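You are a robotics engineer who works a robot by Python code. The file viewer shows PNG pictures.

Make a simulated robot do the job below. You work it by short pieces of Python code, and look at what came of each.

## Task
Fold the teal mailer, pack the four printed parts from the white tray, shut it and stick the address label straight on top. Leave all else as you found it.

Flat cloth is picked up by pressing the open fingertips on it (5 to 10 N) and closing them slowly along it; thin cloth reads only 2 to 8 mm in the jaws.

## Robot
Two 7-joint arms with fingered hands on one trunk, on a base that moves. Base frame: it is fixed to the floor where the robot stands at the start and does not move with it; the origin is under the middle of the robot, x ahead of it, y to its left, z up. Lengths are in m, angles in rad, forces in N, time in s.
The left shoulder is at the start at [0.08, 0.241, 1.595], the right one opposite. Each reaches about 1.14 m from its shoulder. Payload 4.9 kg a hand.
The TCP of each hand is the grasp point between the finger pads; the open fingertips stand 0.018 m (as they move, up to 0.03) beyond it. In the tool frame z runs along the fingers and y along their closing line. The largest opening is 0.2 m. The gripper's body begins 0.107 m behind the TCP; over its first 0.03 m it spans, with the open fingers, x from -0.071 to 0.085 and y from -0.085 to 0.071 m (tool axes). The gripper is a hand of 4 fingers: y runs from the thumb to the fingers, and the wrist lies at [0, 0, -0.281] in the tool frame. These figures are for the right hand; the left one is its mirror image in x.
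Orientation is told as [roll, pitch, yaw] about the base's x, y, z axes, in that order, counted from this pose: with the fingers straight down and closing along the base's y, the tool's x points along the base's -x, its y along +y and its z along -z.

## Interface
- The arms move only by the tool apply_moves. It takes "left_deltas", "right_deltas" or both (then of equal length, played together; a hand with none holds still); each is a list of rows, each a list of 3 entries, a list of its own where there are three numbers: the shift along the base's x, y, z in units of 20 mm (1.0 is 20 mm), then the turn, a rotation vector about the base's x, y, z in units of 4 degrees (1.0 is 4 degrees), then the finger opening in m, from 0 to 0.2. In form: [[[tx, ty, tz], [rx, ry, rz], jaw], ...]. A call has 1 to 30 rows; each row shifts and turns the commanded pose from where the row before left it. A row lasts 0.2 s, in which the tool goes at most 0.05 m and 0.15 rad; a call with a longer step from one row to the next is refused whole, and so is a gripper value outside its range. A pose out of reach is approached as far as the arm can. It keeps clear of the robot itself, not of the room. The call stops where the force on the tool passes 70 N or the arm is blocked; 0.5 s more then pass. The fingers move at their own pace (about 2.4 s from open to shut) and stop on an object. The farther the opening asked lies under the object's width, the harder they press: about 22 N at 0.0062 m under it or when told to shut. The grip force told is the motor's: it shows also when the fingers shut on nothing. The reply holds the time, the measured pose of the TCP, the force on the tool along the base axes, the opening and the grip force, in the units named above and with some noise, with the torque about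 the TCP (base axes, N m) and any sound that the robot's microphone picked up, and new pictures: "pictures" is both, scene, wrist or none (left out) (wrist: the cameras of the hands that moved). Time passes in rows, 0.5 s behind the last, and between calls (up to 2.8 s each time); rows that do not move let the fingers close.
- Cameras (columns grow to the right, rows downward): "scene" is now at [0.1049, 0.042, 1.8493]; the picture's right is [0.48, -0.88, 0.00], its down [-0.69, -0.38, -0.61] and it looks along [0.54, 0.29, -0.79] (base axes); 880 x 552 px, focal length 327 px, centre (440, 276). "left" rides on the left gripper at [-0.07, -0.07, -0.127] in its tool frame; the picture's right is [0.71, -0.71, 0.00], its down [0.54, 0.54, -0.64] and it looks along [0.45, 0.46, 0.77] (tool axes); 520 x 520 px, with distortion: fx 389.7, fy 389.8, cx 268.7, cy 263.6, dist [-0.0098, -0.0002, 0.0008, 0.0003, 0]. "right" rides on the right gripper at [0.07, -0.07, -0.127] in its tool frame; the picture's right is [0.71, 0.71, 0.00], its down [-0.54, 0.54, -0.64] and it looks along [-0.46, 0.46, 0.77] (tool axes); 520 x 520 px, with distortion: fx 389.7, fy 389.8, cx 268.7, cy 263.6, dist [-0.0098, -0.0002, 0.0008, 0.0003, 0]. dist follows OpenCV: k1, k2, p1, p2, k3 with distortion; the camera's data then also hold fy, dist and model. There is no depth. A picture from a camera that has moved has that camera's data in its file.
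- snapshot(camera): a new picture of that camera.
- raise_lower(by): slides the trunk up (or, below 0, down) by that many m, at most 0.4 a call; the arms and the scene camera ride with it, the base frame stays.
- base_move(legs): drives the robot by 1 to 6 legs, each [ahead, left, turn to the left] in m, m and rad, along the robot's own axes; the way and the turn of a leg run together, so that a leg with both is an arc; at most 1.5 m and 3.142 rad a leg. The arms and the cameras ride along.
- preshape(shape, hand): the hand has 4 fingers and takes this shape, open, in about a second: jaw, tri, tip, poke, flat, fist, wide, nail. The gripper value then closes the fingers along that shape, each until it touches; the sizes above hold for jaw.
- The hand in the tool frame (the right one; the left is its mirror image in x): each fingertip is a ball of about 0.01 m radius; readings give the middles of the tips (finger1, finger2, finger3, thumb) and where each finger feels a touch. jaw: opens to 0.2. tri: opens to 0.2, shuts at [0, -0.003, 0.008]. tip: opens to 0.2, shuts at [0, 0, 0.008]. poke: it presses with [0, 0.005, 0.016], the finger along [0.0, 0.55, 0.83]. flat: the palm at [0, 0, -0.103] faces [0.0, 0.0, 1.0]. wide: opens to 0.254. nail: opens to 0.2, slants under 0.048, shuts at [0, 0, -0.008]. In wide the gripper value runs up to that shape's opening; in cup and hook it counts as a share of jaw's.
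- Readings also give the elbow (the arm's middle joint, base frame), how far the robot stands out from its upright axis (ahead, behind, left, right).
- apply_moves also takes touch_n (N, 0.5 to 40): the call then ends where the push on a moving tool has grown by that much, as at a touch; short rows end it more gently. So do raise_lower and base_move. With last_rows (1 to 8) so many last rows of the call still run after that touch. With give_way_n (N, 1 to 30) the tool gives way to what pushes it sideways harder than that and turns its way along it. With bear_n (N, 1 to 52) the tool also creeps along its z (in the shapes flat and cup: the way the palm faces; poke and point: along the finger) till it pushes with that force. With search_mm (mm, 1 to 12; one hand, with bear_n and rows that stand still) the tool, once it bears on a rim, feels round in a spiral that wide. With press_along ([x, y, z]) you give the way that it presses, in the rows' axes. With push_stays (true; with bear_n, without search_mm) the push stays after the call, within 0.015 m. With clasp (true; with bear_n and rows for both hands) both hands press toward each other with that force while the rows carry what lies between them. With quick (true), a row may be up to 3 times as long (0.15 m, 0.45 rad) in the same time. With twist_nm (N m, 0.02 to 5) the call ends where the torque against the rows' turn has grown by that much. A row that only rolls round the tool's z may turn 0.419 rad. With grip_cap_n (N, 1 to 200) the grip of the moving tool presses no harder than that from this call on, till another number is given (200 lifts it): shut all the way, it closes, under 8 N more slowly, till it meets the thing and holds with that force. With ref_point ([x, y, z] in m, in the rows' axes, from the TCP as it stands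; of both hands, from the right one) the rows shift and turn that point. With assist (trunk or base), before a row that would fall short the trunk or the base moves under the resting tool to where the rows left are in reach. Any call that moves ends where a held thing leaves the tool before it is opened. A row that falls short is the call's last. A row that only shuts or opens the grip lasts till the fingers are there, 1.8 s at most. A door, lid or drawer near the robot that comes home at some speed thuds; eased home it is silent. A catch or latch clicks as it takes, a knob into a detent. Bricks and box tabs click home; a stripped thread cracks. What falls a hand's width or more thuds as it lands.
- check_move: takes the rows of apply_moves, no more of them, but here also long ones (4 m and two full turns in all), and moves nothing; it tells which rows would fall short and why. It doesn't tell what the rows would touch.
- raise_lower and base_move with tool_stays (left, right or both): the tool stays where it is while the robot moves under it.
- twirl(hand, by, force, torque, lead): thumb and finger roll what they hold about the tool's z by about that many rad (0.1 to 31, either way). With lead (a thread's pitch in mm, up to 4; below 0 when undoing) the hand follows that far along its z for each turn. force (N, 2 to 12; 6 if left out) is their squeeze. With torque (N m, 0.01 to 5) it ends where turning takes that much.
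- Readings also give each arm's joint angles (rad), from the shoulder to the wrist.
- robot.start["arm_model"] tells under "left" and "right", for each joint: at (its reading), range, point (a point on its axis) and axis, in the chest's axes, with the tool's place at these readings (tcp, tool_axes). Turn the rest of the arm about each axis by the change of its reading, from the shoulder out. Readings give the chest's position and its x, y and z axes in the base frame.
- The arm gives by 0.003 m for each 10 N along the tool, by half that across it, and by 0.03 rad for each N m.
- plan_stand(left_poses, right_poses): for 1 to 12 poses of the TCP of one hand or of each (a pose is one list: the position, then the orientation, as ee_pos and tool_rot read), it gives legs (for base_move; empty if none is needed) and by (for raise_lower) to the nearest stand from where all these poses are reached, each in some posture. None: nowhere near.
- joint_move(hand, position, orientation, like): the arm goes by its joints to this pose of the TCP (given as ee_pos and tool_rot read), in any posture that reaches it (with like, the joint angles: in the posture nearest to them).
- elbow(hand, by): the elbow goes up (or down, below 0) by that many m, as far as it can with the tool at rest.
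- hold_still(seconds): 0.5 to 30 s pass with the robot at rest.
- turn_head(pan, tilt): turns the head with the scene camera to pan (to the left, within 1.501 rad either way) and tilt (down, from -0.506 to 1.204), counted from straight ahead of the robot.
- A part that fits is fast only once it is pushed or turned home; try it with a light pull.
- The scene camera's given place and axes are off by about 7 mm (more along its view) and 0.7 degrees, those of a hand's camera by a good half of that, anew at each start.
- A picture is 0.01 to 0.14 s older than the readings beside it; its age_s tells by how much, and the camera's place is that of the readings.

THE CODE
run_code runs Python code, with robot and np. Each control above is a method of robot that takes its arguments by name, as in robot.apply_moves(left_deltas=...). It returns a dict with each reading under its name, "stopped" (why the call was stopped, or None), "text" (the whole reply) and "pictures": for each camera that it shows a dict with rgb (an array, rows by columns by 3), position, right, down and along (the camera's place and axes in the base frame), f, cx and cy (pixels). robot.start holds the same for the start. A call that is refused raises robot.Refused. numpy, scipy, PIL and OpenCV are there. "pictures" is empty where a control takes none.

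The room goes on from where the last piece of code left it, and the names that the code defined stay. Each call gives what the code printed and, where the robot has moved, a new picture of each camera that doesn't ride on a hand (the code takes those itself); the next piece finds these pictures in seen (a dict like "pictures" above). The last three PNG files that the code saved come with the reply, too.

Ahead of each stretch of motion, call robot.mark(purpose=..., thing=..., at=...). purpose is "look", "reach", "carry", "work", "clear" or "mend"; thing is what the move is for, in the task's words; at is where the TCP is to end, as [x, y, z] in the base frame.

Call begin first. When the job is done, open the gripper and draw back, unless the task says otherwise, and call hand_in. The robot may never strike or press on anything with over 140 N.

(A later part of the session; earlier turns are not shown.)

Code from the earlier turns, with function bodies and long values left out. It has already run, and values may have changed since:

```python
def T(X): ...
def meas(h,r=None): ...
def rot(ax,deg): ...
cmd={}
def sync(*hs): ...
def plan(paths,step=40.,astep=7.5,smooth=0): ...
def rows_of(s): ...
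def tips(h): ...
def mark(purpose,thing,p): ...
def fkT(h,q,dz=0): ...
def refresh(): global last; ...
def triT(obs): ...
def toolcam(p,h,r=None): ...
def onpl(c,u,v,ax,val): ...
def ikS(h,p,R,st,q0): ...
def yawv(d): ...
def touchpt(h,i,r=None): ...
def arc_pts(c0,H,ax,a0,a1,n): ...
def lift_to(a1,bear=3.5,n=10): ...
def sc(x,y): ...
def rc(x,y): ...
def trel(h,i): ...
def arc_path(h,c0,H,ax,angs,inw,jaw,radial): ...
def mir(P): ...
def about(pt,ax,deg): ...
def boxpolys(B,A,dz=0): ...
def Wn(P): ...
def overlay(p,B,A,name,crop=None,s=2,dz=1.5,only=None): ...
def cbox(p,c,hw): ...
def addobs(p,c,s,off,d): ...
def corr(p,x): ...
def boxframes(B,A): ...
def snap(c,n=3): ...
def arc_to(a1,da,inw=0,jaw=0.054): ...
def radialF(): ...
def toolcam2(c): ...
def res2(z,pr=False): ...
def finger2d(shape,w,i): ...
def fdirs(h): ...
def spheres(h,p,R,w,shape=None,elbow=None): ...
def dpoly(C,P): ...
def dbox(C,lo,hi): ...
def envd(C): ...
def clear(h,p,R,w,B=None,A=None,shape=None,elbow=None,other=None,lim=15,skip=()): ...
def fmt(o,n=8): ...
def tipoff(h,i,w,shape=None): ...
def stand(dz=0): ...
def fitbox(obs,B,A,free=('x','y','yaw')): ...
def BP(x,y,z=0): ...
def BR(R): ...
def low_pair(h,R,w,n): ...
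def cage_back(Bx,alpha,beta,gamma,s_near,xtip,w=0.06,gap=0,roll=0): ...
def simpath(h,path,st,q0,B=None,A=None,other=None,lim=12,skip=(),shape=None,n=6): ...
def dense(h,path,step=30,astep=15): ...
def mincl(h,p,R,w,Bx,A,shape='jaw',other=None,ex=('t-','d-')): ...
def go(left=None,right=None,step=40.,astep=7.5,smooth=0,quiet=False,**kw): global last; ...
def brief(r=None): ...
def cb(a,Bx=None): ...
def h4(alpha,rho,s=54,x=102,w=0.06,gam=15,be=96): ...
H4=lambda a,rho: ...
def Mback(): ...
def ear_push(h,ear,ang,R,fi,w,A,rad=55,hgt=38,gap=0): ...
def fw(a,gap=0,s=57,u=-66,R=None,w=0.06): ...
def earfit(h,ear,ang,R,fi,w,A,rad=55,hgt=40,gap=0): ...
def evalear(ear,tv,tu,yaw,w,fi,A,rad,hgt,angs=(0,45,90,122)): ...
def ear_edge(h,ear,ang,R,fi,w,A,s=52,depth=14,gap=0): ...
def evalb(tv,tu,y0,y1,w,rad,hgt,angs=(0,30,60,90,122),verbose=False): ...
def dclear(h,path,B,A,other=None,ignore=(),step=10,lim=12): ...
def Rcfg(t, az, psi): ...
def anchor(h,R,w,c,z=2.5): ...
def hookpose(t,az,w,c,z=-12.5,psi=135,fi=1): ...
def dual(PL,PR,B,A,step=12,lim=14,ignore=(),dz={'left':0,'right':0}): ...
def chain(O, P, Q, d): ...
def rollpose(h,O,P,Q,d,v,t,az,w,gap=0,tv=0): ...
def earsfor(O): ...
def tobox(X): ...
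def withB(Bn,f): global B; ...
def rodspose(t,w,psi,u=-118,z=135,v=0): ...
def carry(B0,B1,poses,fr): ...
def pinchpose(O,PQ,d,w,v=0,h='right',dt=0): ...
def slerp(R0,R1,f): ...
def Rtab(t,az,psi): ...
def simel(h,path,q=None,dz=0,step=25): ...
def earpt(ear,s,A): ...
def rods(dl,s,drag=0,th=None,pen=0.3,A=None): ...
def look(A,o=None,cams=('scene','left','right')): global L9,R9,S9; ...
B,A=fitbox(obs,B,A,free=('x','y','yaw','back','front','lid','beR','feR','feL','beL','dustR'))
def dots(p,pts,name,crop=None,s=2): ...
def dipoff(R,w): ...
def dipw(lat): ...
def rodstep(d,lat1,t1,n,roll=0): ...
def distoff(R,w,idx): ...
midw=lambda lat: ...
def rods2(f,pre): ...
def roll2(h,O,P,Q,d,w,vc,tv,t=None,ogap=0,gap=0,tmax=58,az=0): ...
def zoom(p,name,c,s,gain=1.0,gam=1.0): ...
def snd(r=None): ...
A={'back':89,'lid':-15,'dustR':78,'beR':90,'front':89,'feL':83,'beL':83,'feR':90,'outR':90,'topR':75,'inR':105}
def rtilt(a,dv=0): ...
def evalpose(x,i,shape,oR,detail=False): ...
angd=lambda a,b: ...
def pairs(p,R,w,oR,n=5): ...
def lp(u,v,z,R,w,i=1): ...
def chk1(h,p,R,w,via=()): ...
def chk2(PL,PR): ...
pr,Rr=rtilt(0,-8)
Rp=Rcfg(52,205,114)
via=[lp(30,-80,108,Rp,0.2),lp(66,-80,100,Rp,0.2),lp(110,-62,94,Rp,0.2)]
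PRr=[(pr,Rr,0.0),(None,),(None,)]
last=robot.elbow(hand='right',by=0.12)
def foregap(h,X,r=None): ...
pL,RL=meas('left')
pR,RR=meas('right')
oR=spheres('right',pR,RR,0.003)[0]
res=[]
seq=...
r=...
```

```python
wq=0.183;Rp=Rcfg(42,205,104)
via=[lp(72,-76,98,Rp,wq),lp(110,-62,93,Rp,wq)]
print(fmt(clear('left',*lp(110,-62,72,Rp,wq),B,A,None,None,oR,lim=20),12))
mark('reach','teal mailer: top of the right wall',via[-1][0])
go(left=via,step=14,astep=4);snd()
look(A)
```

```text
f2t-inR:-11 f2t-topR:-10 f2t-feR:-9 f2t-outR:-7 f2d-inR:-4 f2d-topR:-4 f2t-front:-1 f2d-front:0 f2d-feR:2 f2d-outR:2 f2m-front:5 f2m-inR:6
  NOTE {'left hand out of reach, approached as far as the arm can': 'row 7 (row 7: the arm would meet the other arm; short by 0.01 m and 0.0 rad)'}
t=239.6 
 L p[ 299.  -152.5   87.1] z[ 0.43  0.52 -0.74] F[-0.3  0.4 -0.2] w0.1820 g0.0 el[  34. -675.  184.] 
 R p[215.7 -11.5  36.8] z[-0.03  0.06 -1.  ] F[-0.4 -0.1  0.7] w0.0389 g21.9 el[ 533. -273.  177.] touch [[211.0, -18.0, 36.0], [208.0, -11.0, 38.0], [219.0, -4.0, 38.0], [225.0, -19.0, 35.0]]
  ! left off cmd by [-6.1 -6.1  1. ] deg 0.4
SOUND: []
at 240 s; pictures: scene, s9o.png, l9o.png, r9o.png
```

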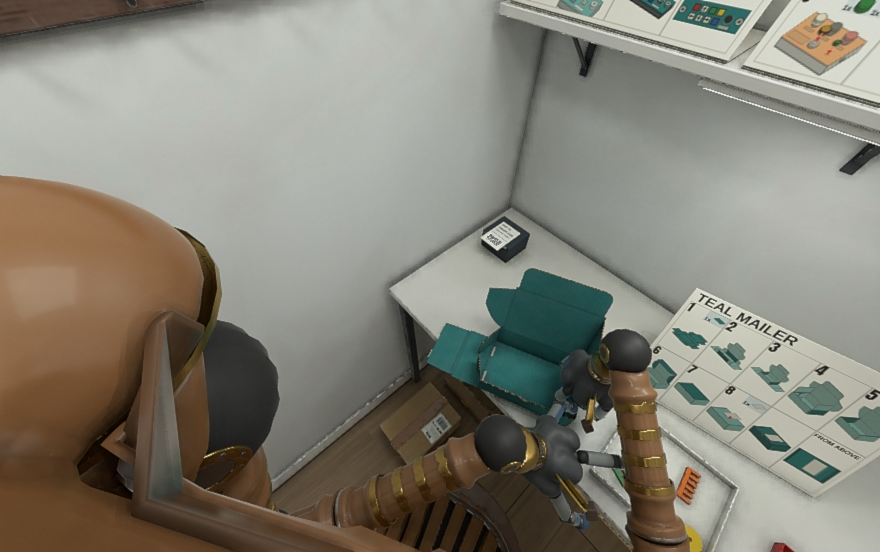

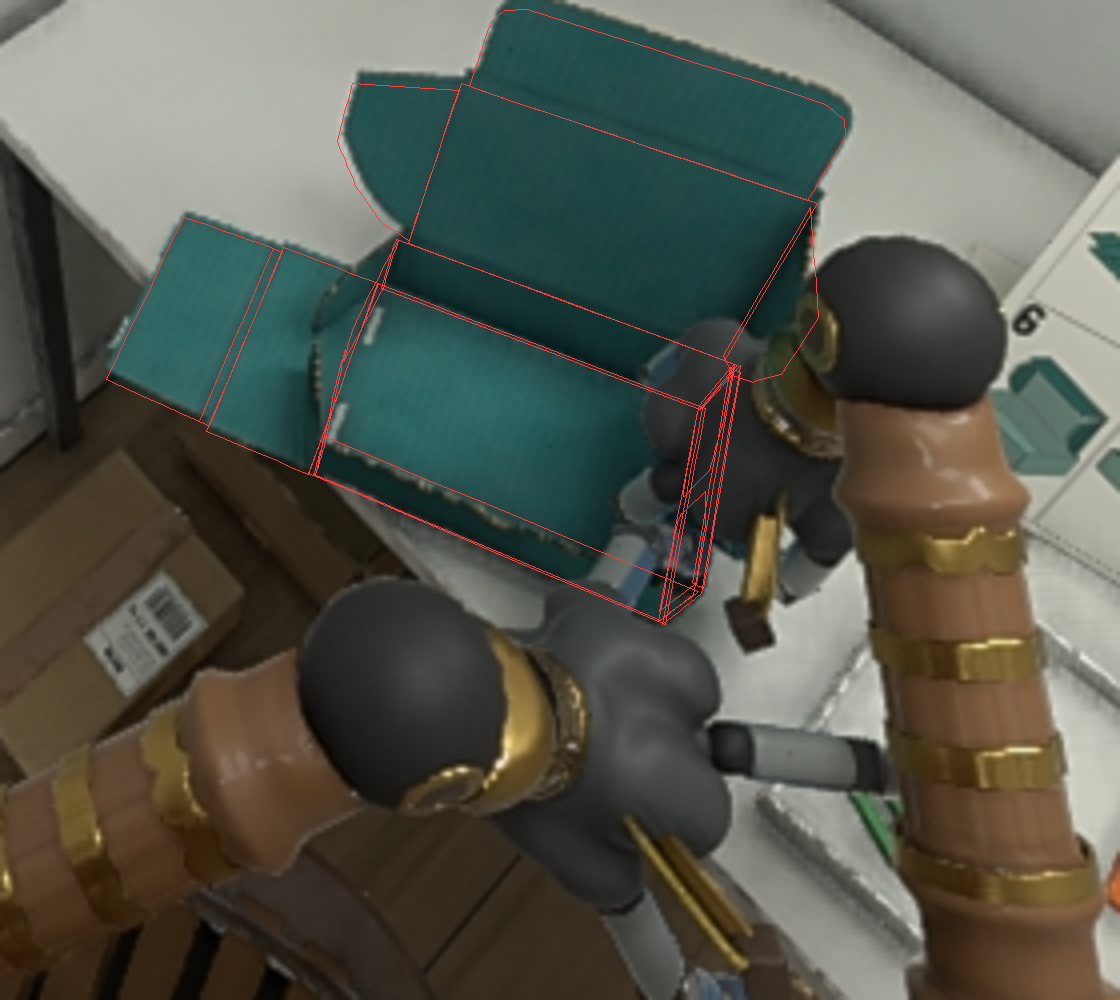

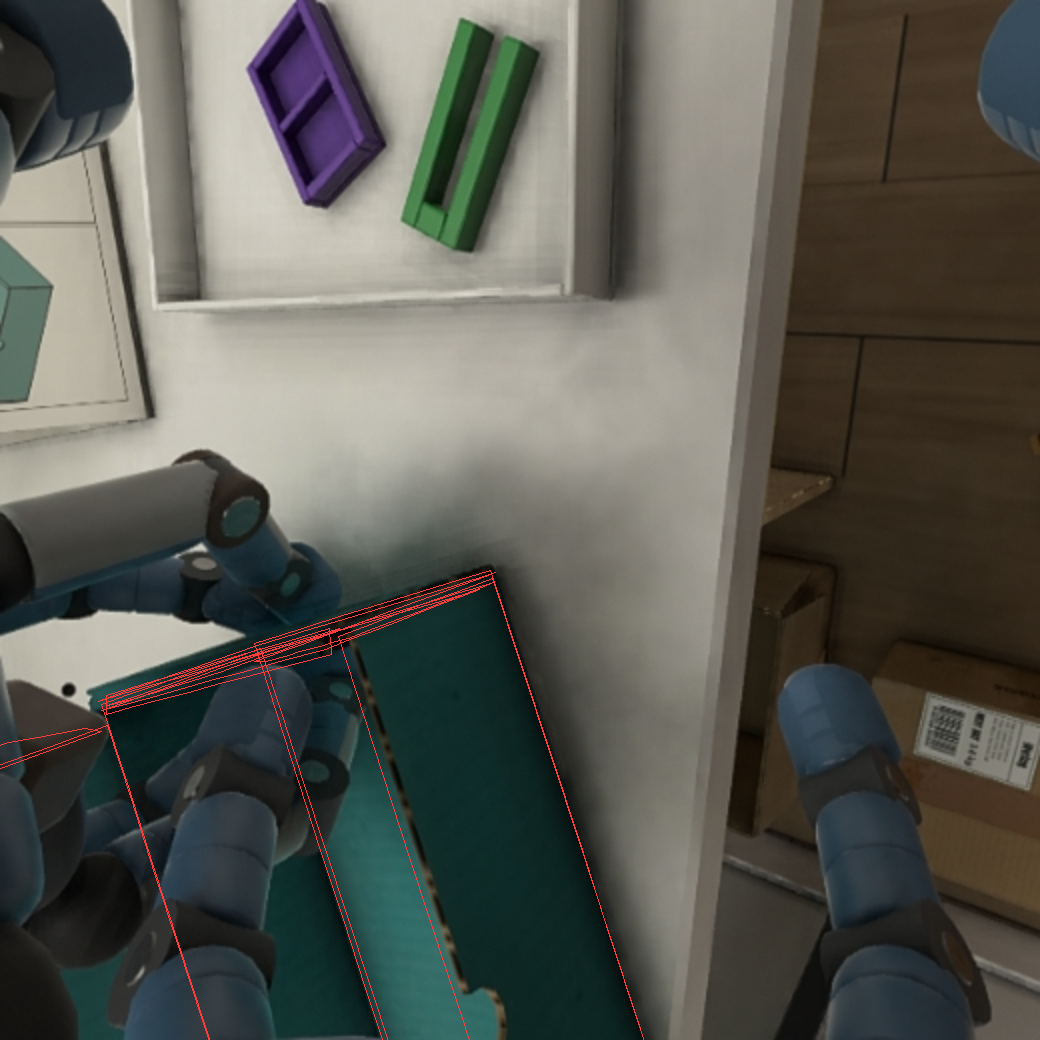

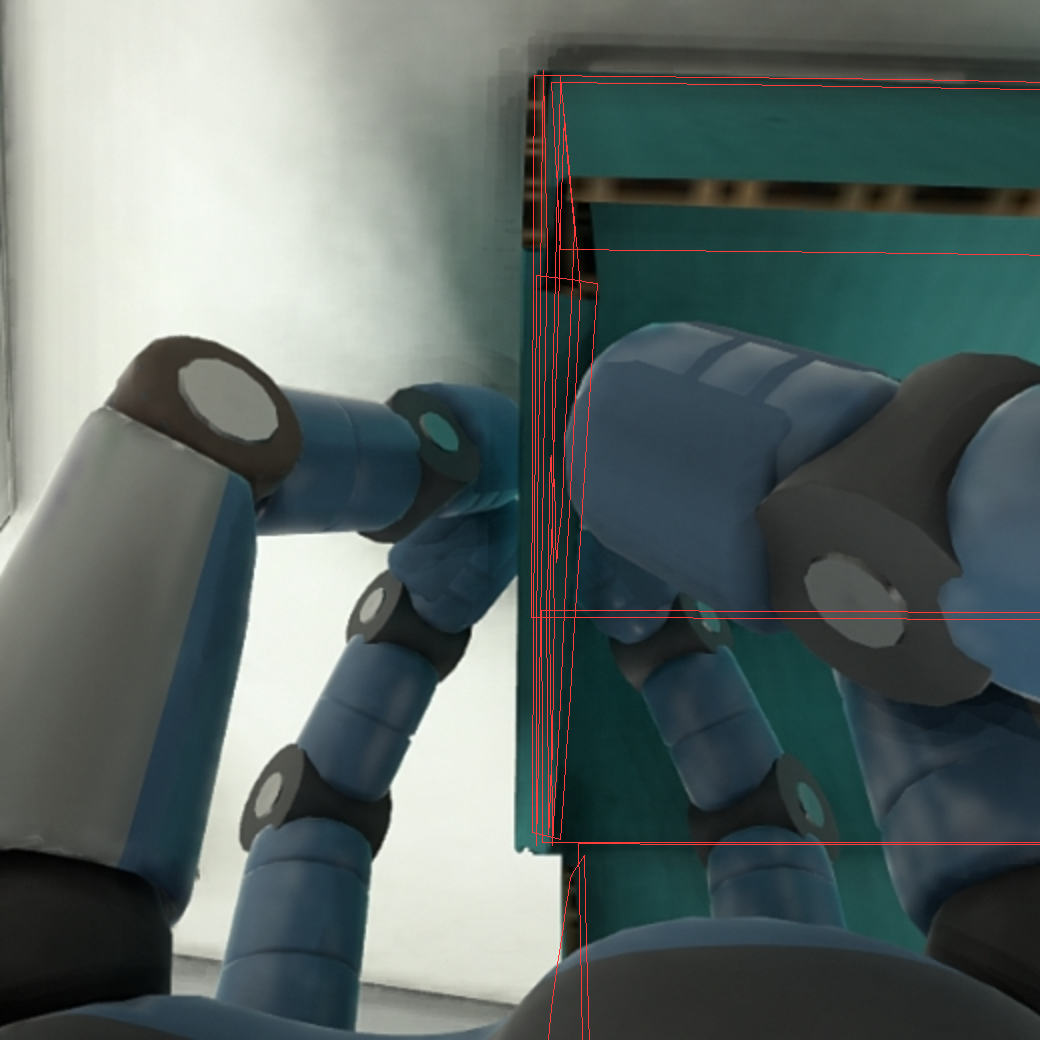

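```python
sync('left');cmd['left'][2]=wq
pL,RL=meas('left');print(tobox(pL+RL@tipoff('left',1,wq)))
S,nm=spheres('left',pL,RL,wq);o={}
for s_,n in zip(S,nm): o[n]=min(o.get(n,999),foregap('right',s_[:3])-s_[3])
print(fmt(o,6));print(pairs(pL,RL,wq,oR,8))
def chkf(h,path,step=3):
    seq=plan({h:path},step,2)[h][:31]
    r=robot.check_move(**{h+'_deltas':rows_of(seq)});return len(seq)-1,r['text'].split('\n')[0][:110]
for t,az,psi,v in ((42,205,104,-64),(42,205,104,-67),(46,205,104,-64),(38,205,104,-64),(42,197,96,-64),(42,213,112,-64),(42,205,98,-64),(42,205,110,-64),(47,200,102,-64)):
    R=Rcfg(t,az,psi);print((t,az,psi,v),chkf('left',[lp(111,v,89,R,wq),lp(111,v,76,R,wq)]),pairs(*lp(111,v,89,R,wq),oR,3))
```

```text
[101.4084 -64.9517  94.0838]
f1p:63 f1m:65 cam:81 f1d:86 palm:92 f1t:95
f2m~f1p:10 f2d~f1p:11 f2t~f1p:11 f2m~palm:16 f2p~palm:19 f2p~cam:20 f2t~f1m:20 f2m~cam:21
(42, 205, 104, -64) (9, 'every row is in reach') f2p~cam:13 f2m~palm:13 f2p~palm:14
(42, 205, 104, -67) (9, 'every row is in reach') f2p~cam:12 f2m~palm:14 f2m~cam:15
(46, 205, 104, -64) (9, 'every row is in reach') f2m~f1p:14 f2d~f1p:15 f2m~palm:16
(38, 205, 104, -64) (9, 'every row is in reach') f2p~cam:9 f2m~palm:9 f2p~palm:9
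(42, 197, 96, -64) (10, 'every row is in reach') f2m~f1p:12 f2m~palm:13 f2d~f1p:14
(42, 213, 112, -64) (13, 'left hand would fall short: row 3, 4, 5, 7 (row 3: the arm would meet the other arm; short by 0.003 m and 0.01') f2p~cam:7 f2m~cam:12 f2m~palm:13
(42, 205, 98, -64) (9, 'every row is in reach') f2m~f1p:14 f2m~palm:14 f2p~cam:15
(42, 205, 110, -64) (11, 'left hand would fall short: row 5 (row 5: the arm would meet the other arm; short by 0.003 m and 0.017 rad; an') f2p~cam:11 f2m~palm:12 f2p~palm:13
(47, 200, 102, -64) (8, 'every row is in reach') f2m~f1p:12 f2d~f1p:14 f2m~palm:17
at 240 s; pictures: scene
```

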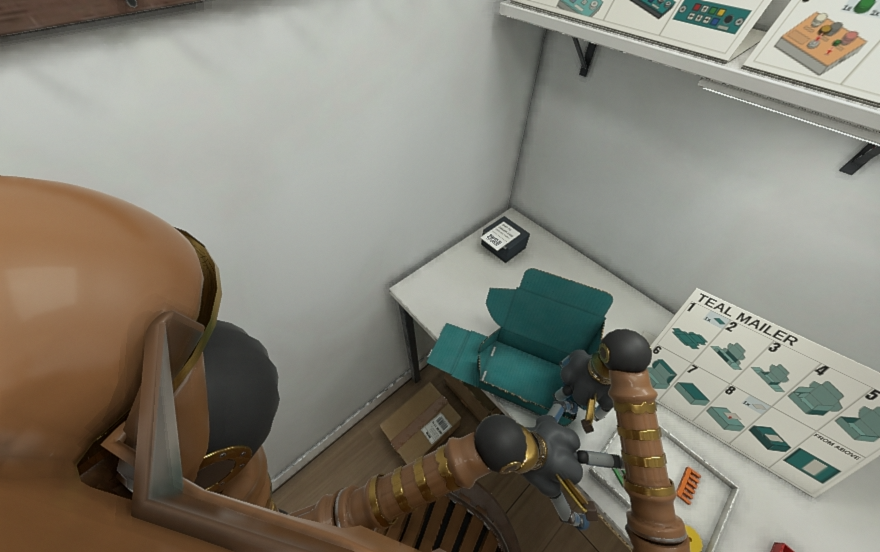

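```python
Rp=Rcfg(44,204,100)
mark('work','teal mailer: right wall tabs into their slots',lp(110.5,-63,85,Rp,wq)[0])
pr=cmd['right'][0].copy()
go(left=[lp(110.5,-63,89.5,Rp,wq)+(5,),lp(110.5,-63,75,Rp,wq)+(3.7,),(None,),(None,)],right=[(None,),(pr-[0,0,8],),(None,),(None,)]);snd()
print(tobox(tips('left')[1]) if True else '')
look(A,cams=('left','right'))
```

```text
t=241.7 
 L p[ 301.4 -150.4   67.7] z[ 0.44  0.54 -0.71] F[ 0.9 -1.   7.8] w0.1844 g0.1 el[  27. -683.  191.] touch [None, [241.0, -60.0, 77.0], None, None]
 R p[217.3 -11.9  34. ] z[-0.03  0.06 -1.  ] F[-2.4  2.4 17.6] w0.0398 g22.2 el[ 503. -303.  173.] touch [[212.0, -19.0, 34.0], [208.0, -11.0, 33.0], [220.0, -5.0, 34.0], [226.0, -20.0, 33.0]]
  ! left off cmd by [-0.2 -0.4  3.9] deg 1.8
  ! right off cmd by [ 1.8 -0.4  5. ] deg 0.1
SOUND: []
[113.3046 -61.3404  85.3122]
at 242 s; pictures: scene, l9o.png, r9o.png
```

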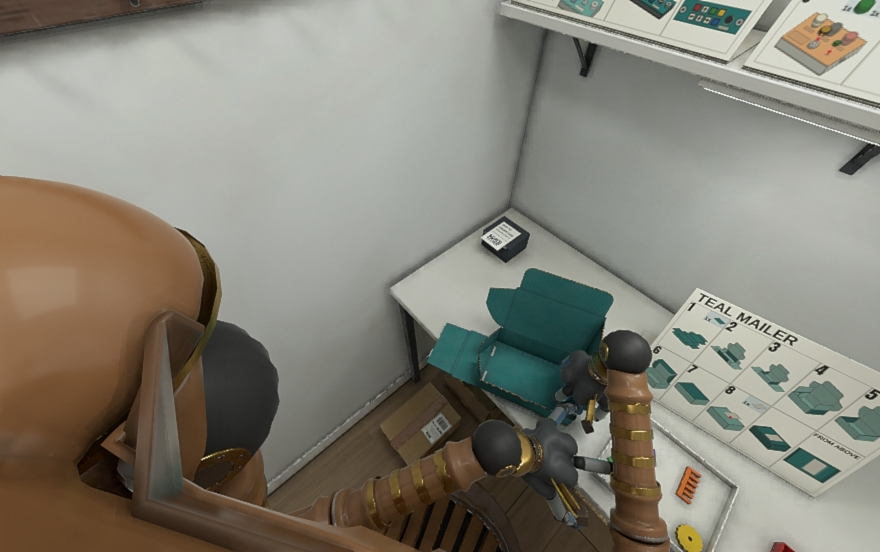

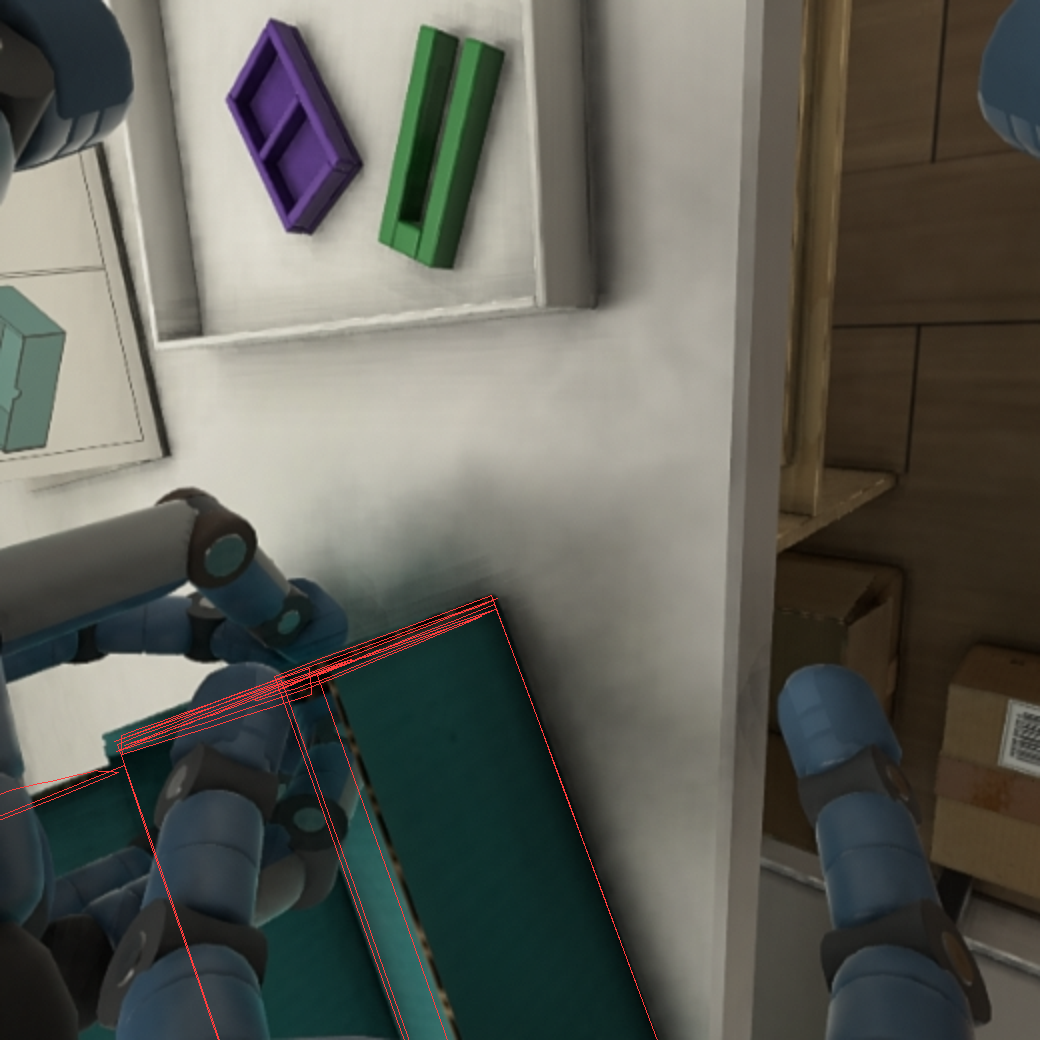

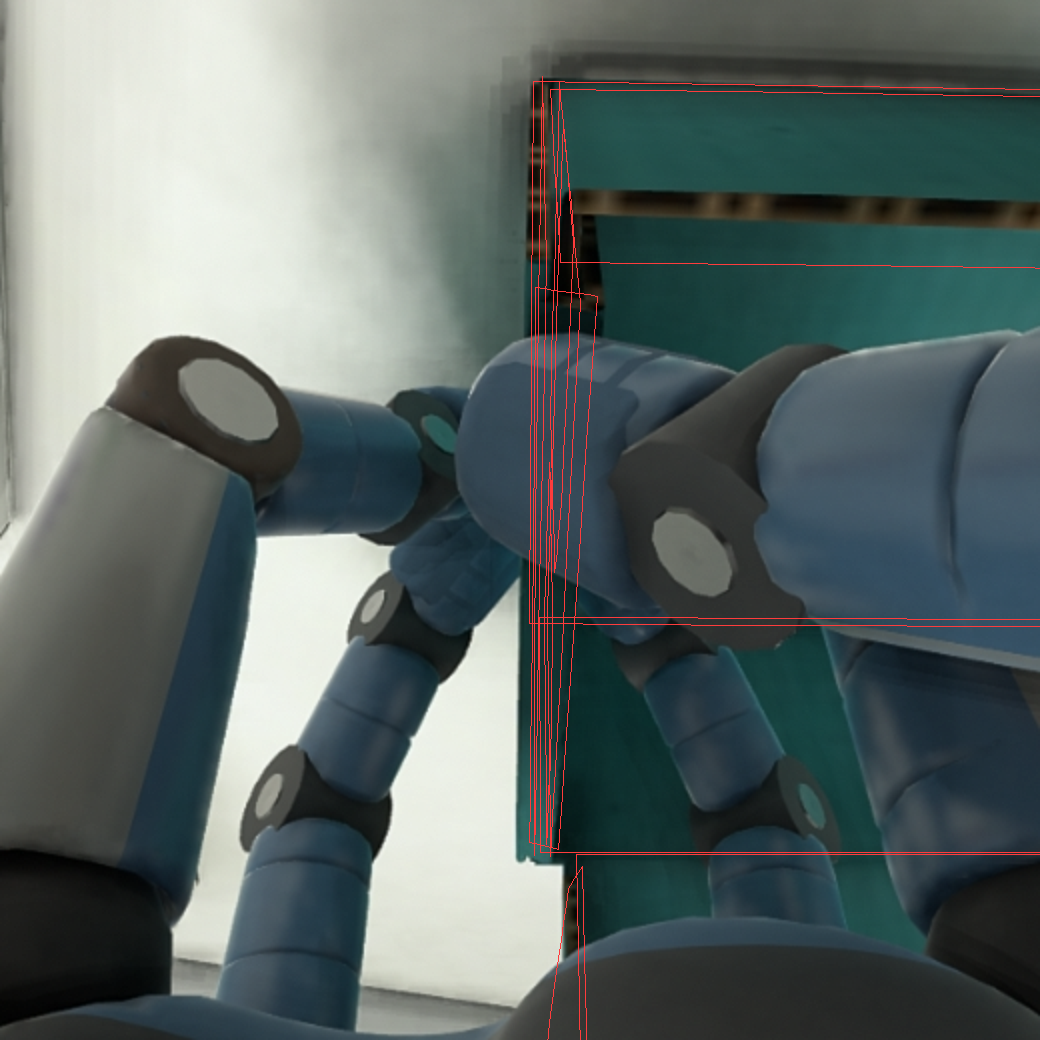

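```python
print([t_.round() for t_ in tips('left')],last['left_fingertips'],last['left_moment'])
d=Rp@tipoff('left',1,wq);ax=np.cross(d,[0,0,-1]);ax/=np.linalg.norm(ax)
Rp2=rot(ax,4.5)@Rp
f=lp(107,-64,60,Rp2,wq);print(f[0]-cmd['left'][0],fmt(clear('left',*f,B,A,None,None,oR,lim=20),20))
mark('work','teal mailer: right wall tabs into their slots',f[0])
go(left=[f+(2.5,),(None,),(None,),(None,)],right=[(cmd['right'][0]-[0,0,4],),(None,),(None,),(None,)],astep=1.2);snd()
print(tobox(tips('left')[1]),last['left_fingertips'])
look(A,cams=('left','right'))
```

```text
[array([ 370., -110.,  129.]), array([244., -66.,  85.]), array([ 240., -182.,   -6.]), array([ 367., -222.,   42.])] [[-0.1007, 0.0004, 0.0084], [-0.0042, 0.1033, 0.008], [0.1008, -0.0008, 0.0083], [-0.0005, -0.1004, 0.0081]] [0.72, -0.61, -0.07]
[-2.3902 -2.8692 -7.0544] f2t-inR:-11 f2t-feR:-7 f2m-front:-7 f2d-front:-7 f2t-outR:-4 f2d-inR:-3 f2t-front:-3 f2d-topR:-1 f2t-topR:-1 f2d-feR:1 f2m-inR:3 f2m-topR:3 f2d-outR:4 f2m-feR:8 f2m-outR:10 f2m-hand:11 f2d-hand:13 f2t-hand:17 f3t-table:19
t=243.6 
 L p[ 298.9 -153.4   67.7] z[ 0.46  0.53 -0.71] F[ 3.1  0.9 21. ] w0.1844 g0.2 el[  28. -683.  191.] touch [None, [240.0, -60.0, 77.0], None, None]
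 R p[217.6 -12.4  31.9] z[-0.03  0.06 -1.  ] F[ 1.   2.8 24.9] w0.0400 g22.4 el[ 481. -323.  167.] touch [[213.0, -18.0, 32.0], [209.0, -11.0, 33.0], [221.0, -5.0, 30.0], [227.0, -18.0, 32.0]]
  ! left off cmd by [-0.3 -0.4 10.9] deg 5.1
  ! right off cmd by [ 2.  -0.9  6.9] deg 0.1
SOUND: []
[111.7332 -61.6488  86.005 ] [[-0.1007, 0.0004, 0.0084], [-0.0071, 0.1043, 0.0068], [0.1008, -0.0008, 0.0083], [-0.0005, -0.1004, 0.0081]]
at 244 s; pictures: scene, l9o.png, r9o.png
```

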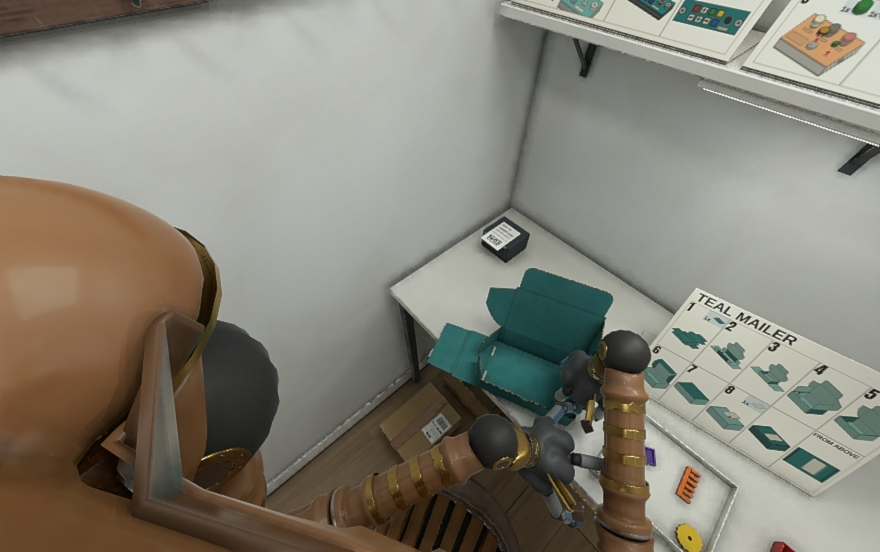

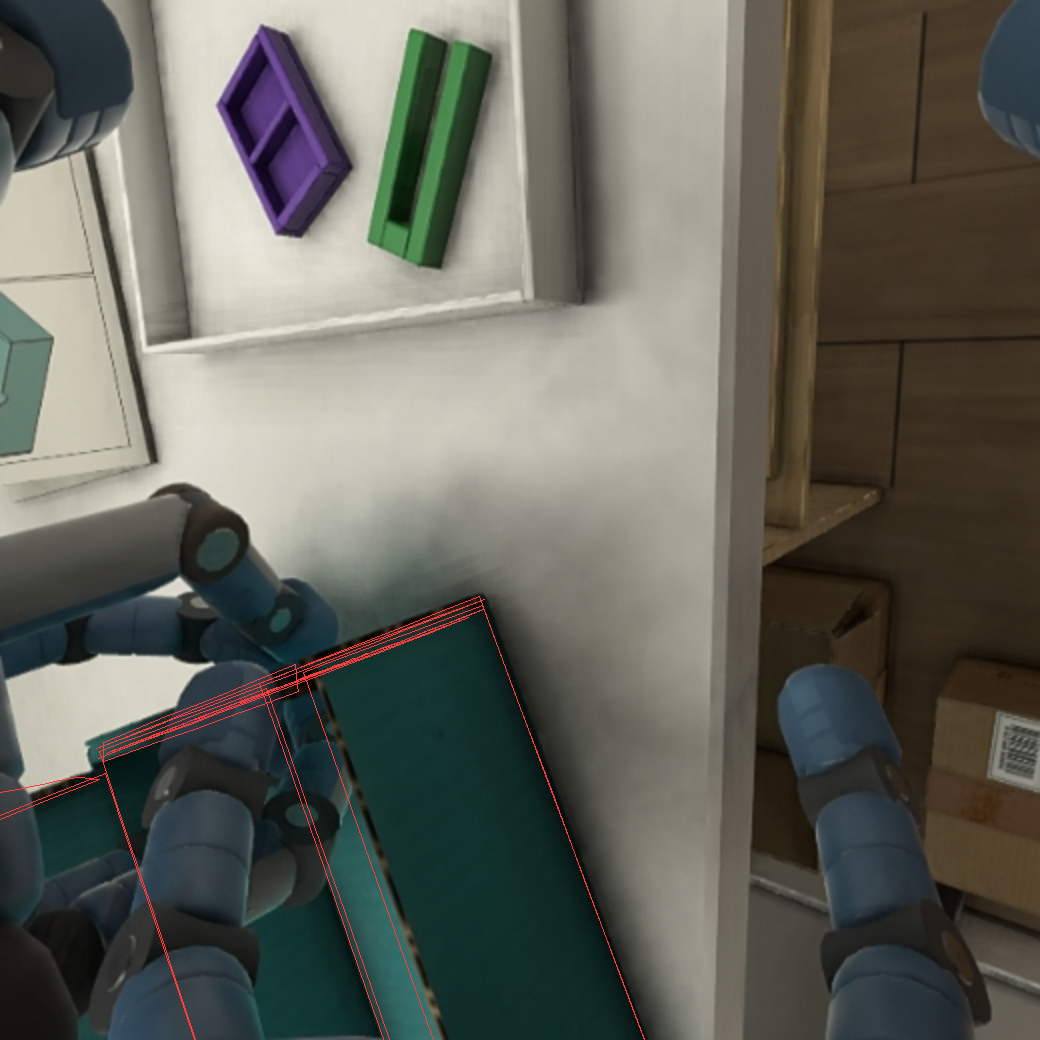

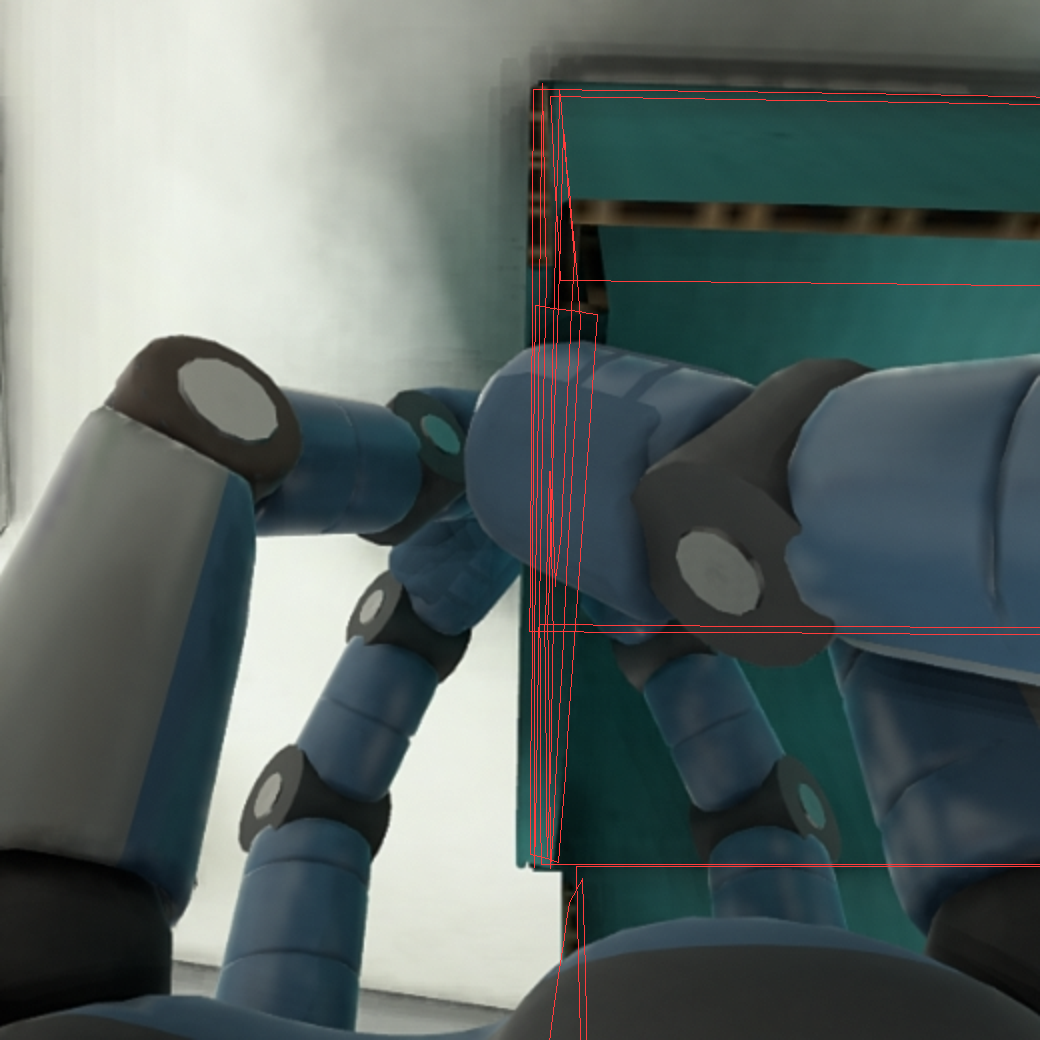

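```python
R9=snap('right',8);L9=snap('left',6)
zoom(R9,'z2.png',(245,30,335,185),7,2.2,0.7)
zoom(R9,'z3.png',(235,390,325,470),10,1.3,0.8)
zoom(L9,'z1.png',(30,285,260,400),5,2.2,0.7)
print(last['text'])
```

```text
time: 243.6
left_ee_pos: [0.6256, 0.1009, 0.9177]
left_tool_rot: [0.242, -0.749, -0.785]
left_ft_force: [2.8, -2.1, 22.1]
left_mean force: [1.74, -2.71, 21.03]
left_moment: [1.82, -1.6, -0.43]
left_gripper_width: 0.1844
left_grasp_force: 0.2
left_shape: jaw
left_fingertips: [[-0.1007, 0.0004, 0.0084], [-0.0071, 0.1043, 0.0068], [0.1008, -0.0008, 0.0083], [-0.0005, -0.1004, 0.0081]]
left_touch: [-, [-0.002, 0.11, 0.0159], -, -]
left_joint angles: [-0.403, -0.414, -0.363, 2.25, 0.141, -1.131, 0.92]
left_elbow: [0.0417, 0.2162, 1.0413]
right_ee_pos: [0.7389, 0.2177, 0.8819]
right_tool_rot: [0.05, -0.045, -0.058]
right_ft_force: [3.3, -0.8, 24.3]
right_mean force: [2.96, -0.17, 24.93]
right_moment: [-0.02, -0.02, 0.08]
right_gripper_width: 0.04
right_grasp_force: 22.4
right_shape: jaw
right_fingertips: [[0.0126, 0.0039, 0.0003], [0.0027, 0.0142, -0.0012], [-0.0121, -0.0046, -0.0009], [0.0002, -0.0156, 0.0002]]
right_touch: [[0.007, 0.0029, -0.0006], [0.0011, 0.0085, -0.0006], [-0.0077, -0.0009, 0.0022], [0.0027, -0.0105, -0.0006]]
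right_joint angles: [-1.646, -0.094, 1.318, 2.047, 0.084, -1.957, -0.513]
right_elbow: [0.512, -0.1205, 1.0168]
left joints allow a turn about the tool's z of: [0.175, -0.349]
right joints allow a turn about the tool's z of: [3.491, -2.618]
trunk travel left (down, up): [-0.483, 0.357]
robot x, y, heading: [0.2543, 0.0233, 0.633]
stands out: [0.569, 0.3, 0.372, 0.34]
chest position: [0.2565, 0.0214, 1.4658]
chest axes: [[0.8059, 0.592, 0.0007], [-0.592, 0.8059, 0.0001], [-0.0005, -0.0005, 1.0]]
head pan, tilt: [0.496, 0.906]
stops so far: 3
at 244 s; pictures: z2.png, z3.png, z1.png
```

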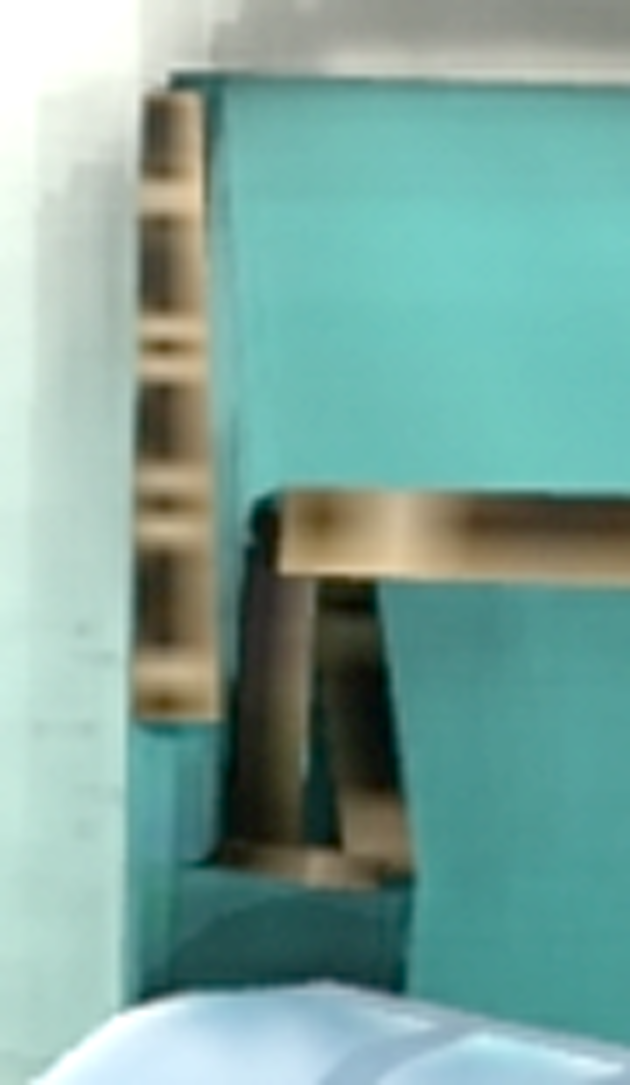

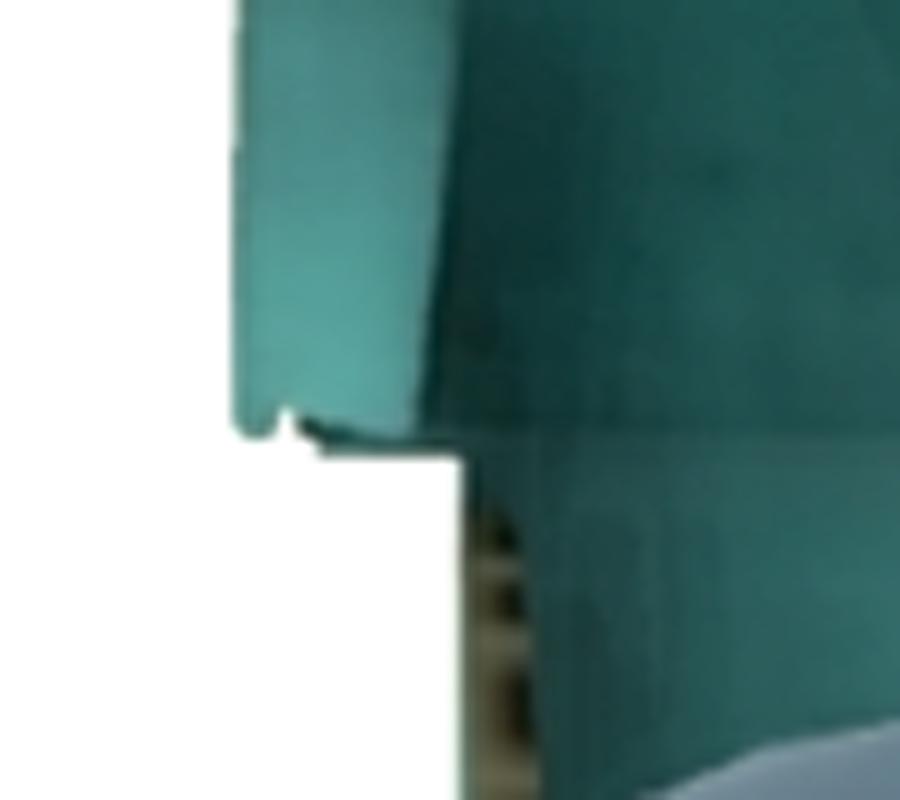

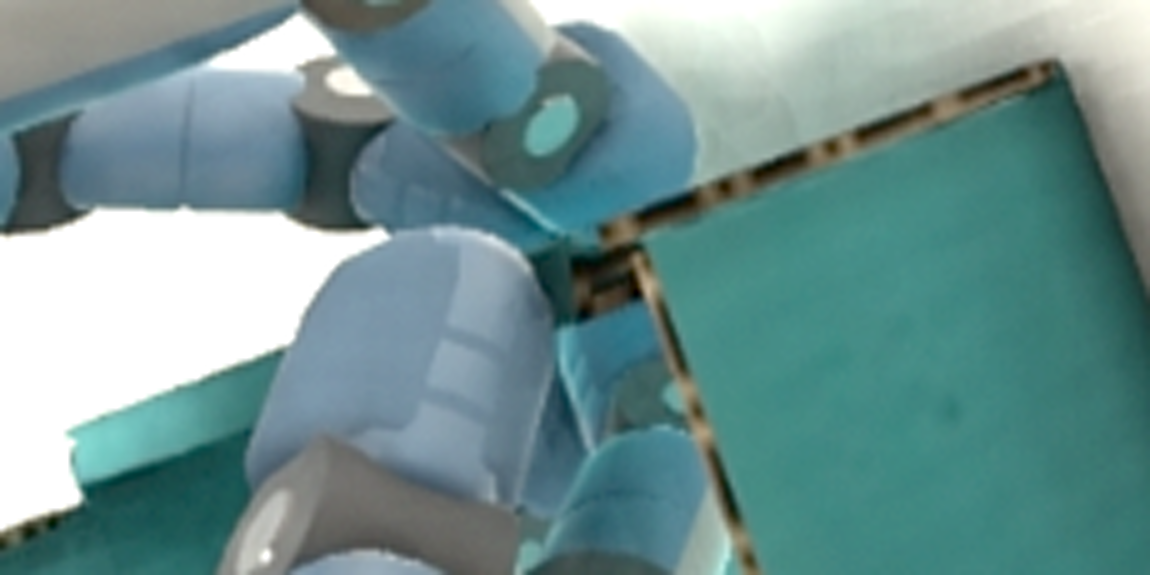

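```python
Rp3=rot(ax,4.0)@Rp2
f=lp(104,-65.5,46,Rp3,wq);print(f[0]-cmd['left'][0])
mark('work','teal mailer: right wall tabs into their slots',f[0])
p0,R0_=cmd['left'][0].copy(),cmd['left'][1].copy()
rows=rows_of(plan({'left':[f+(2.0,),(None,),(None,),(None,),(None,)]},40,1.0)['left'])
last=robot.apply_moves(left_deltas=rows);cmd['left']=[f[0],f[1],wq];brief();snd()
print({k:v for k,v in last.items() if k not in robot.start and 'touch' not in k})
print(tobox(tips('left')[1]),last['left_fingertips'])
R9=snap('right',8);L9=snap('left',6)
zoom(R9,'z2.png',(245,30,335,185),7,2.2,0.7)
zoom(R9,'z3.png',(235,390,325,470),10,1.3,0.8)
zoom(L9,'z1.png',(30,285,260,400),5,2.2,0.7)
```

```text
[-2.0709 -2.6304 -6.9191]
t=245.4 
 L p[ 294.  -154.2   67. ] z[ 0.48  0.52 -0.71] F[ 1.2 -0.2 31.6] w0.1837 g0.0 el[  29. -686.  193.] touch [None, [240.0, -58.0, 75.0], None, None]
 R p[217.6 -12.5  31.7] z[-0.03  0.06 -1.  ] F[ 1.   3.8 23. ] w0.0400 g22.2 el[ 481. -323.  167.] touch [[212.0, -19.0, 31.0], [209.0, -11.0, 32.0], [222.0, -6.0, 31.0], [227.0, -19.0, 31.0]]
SOUND: ['heard: click, click']
{'left_mean force': [0.1, -1.17, 31.55], 'right_mean force': [3.91, 0.07, 23.01], "left joints allow a turn about the tool's z of": [4.538, -0.524], 'heard': 'click, click', 'stops so far': 3}
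[110.1804 -60.0319  84.7596] [[-0.1007, 0.0004, 0.0084], [-0.0119, 0.1036, 0.0068], [0.1008, -0.0008, 0.0083], [0.0004, -0.1012, 0.0082]]
at 245 s; pictures: scene, z2.png, z3.png, z1.png
```

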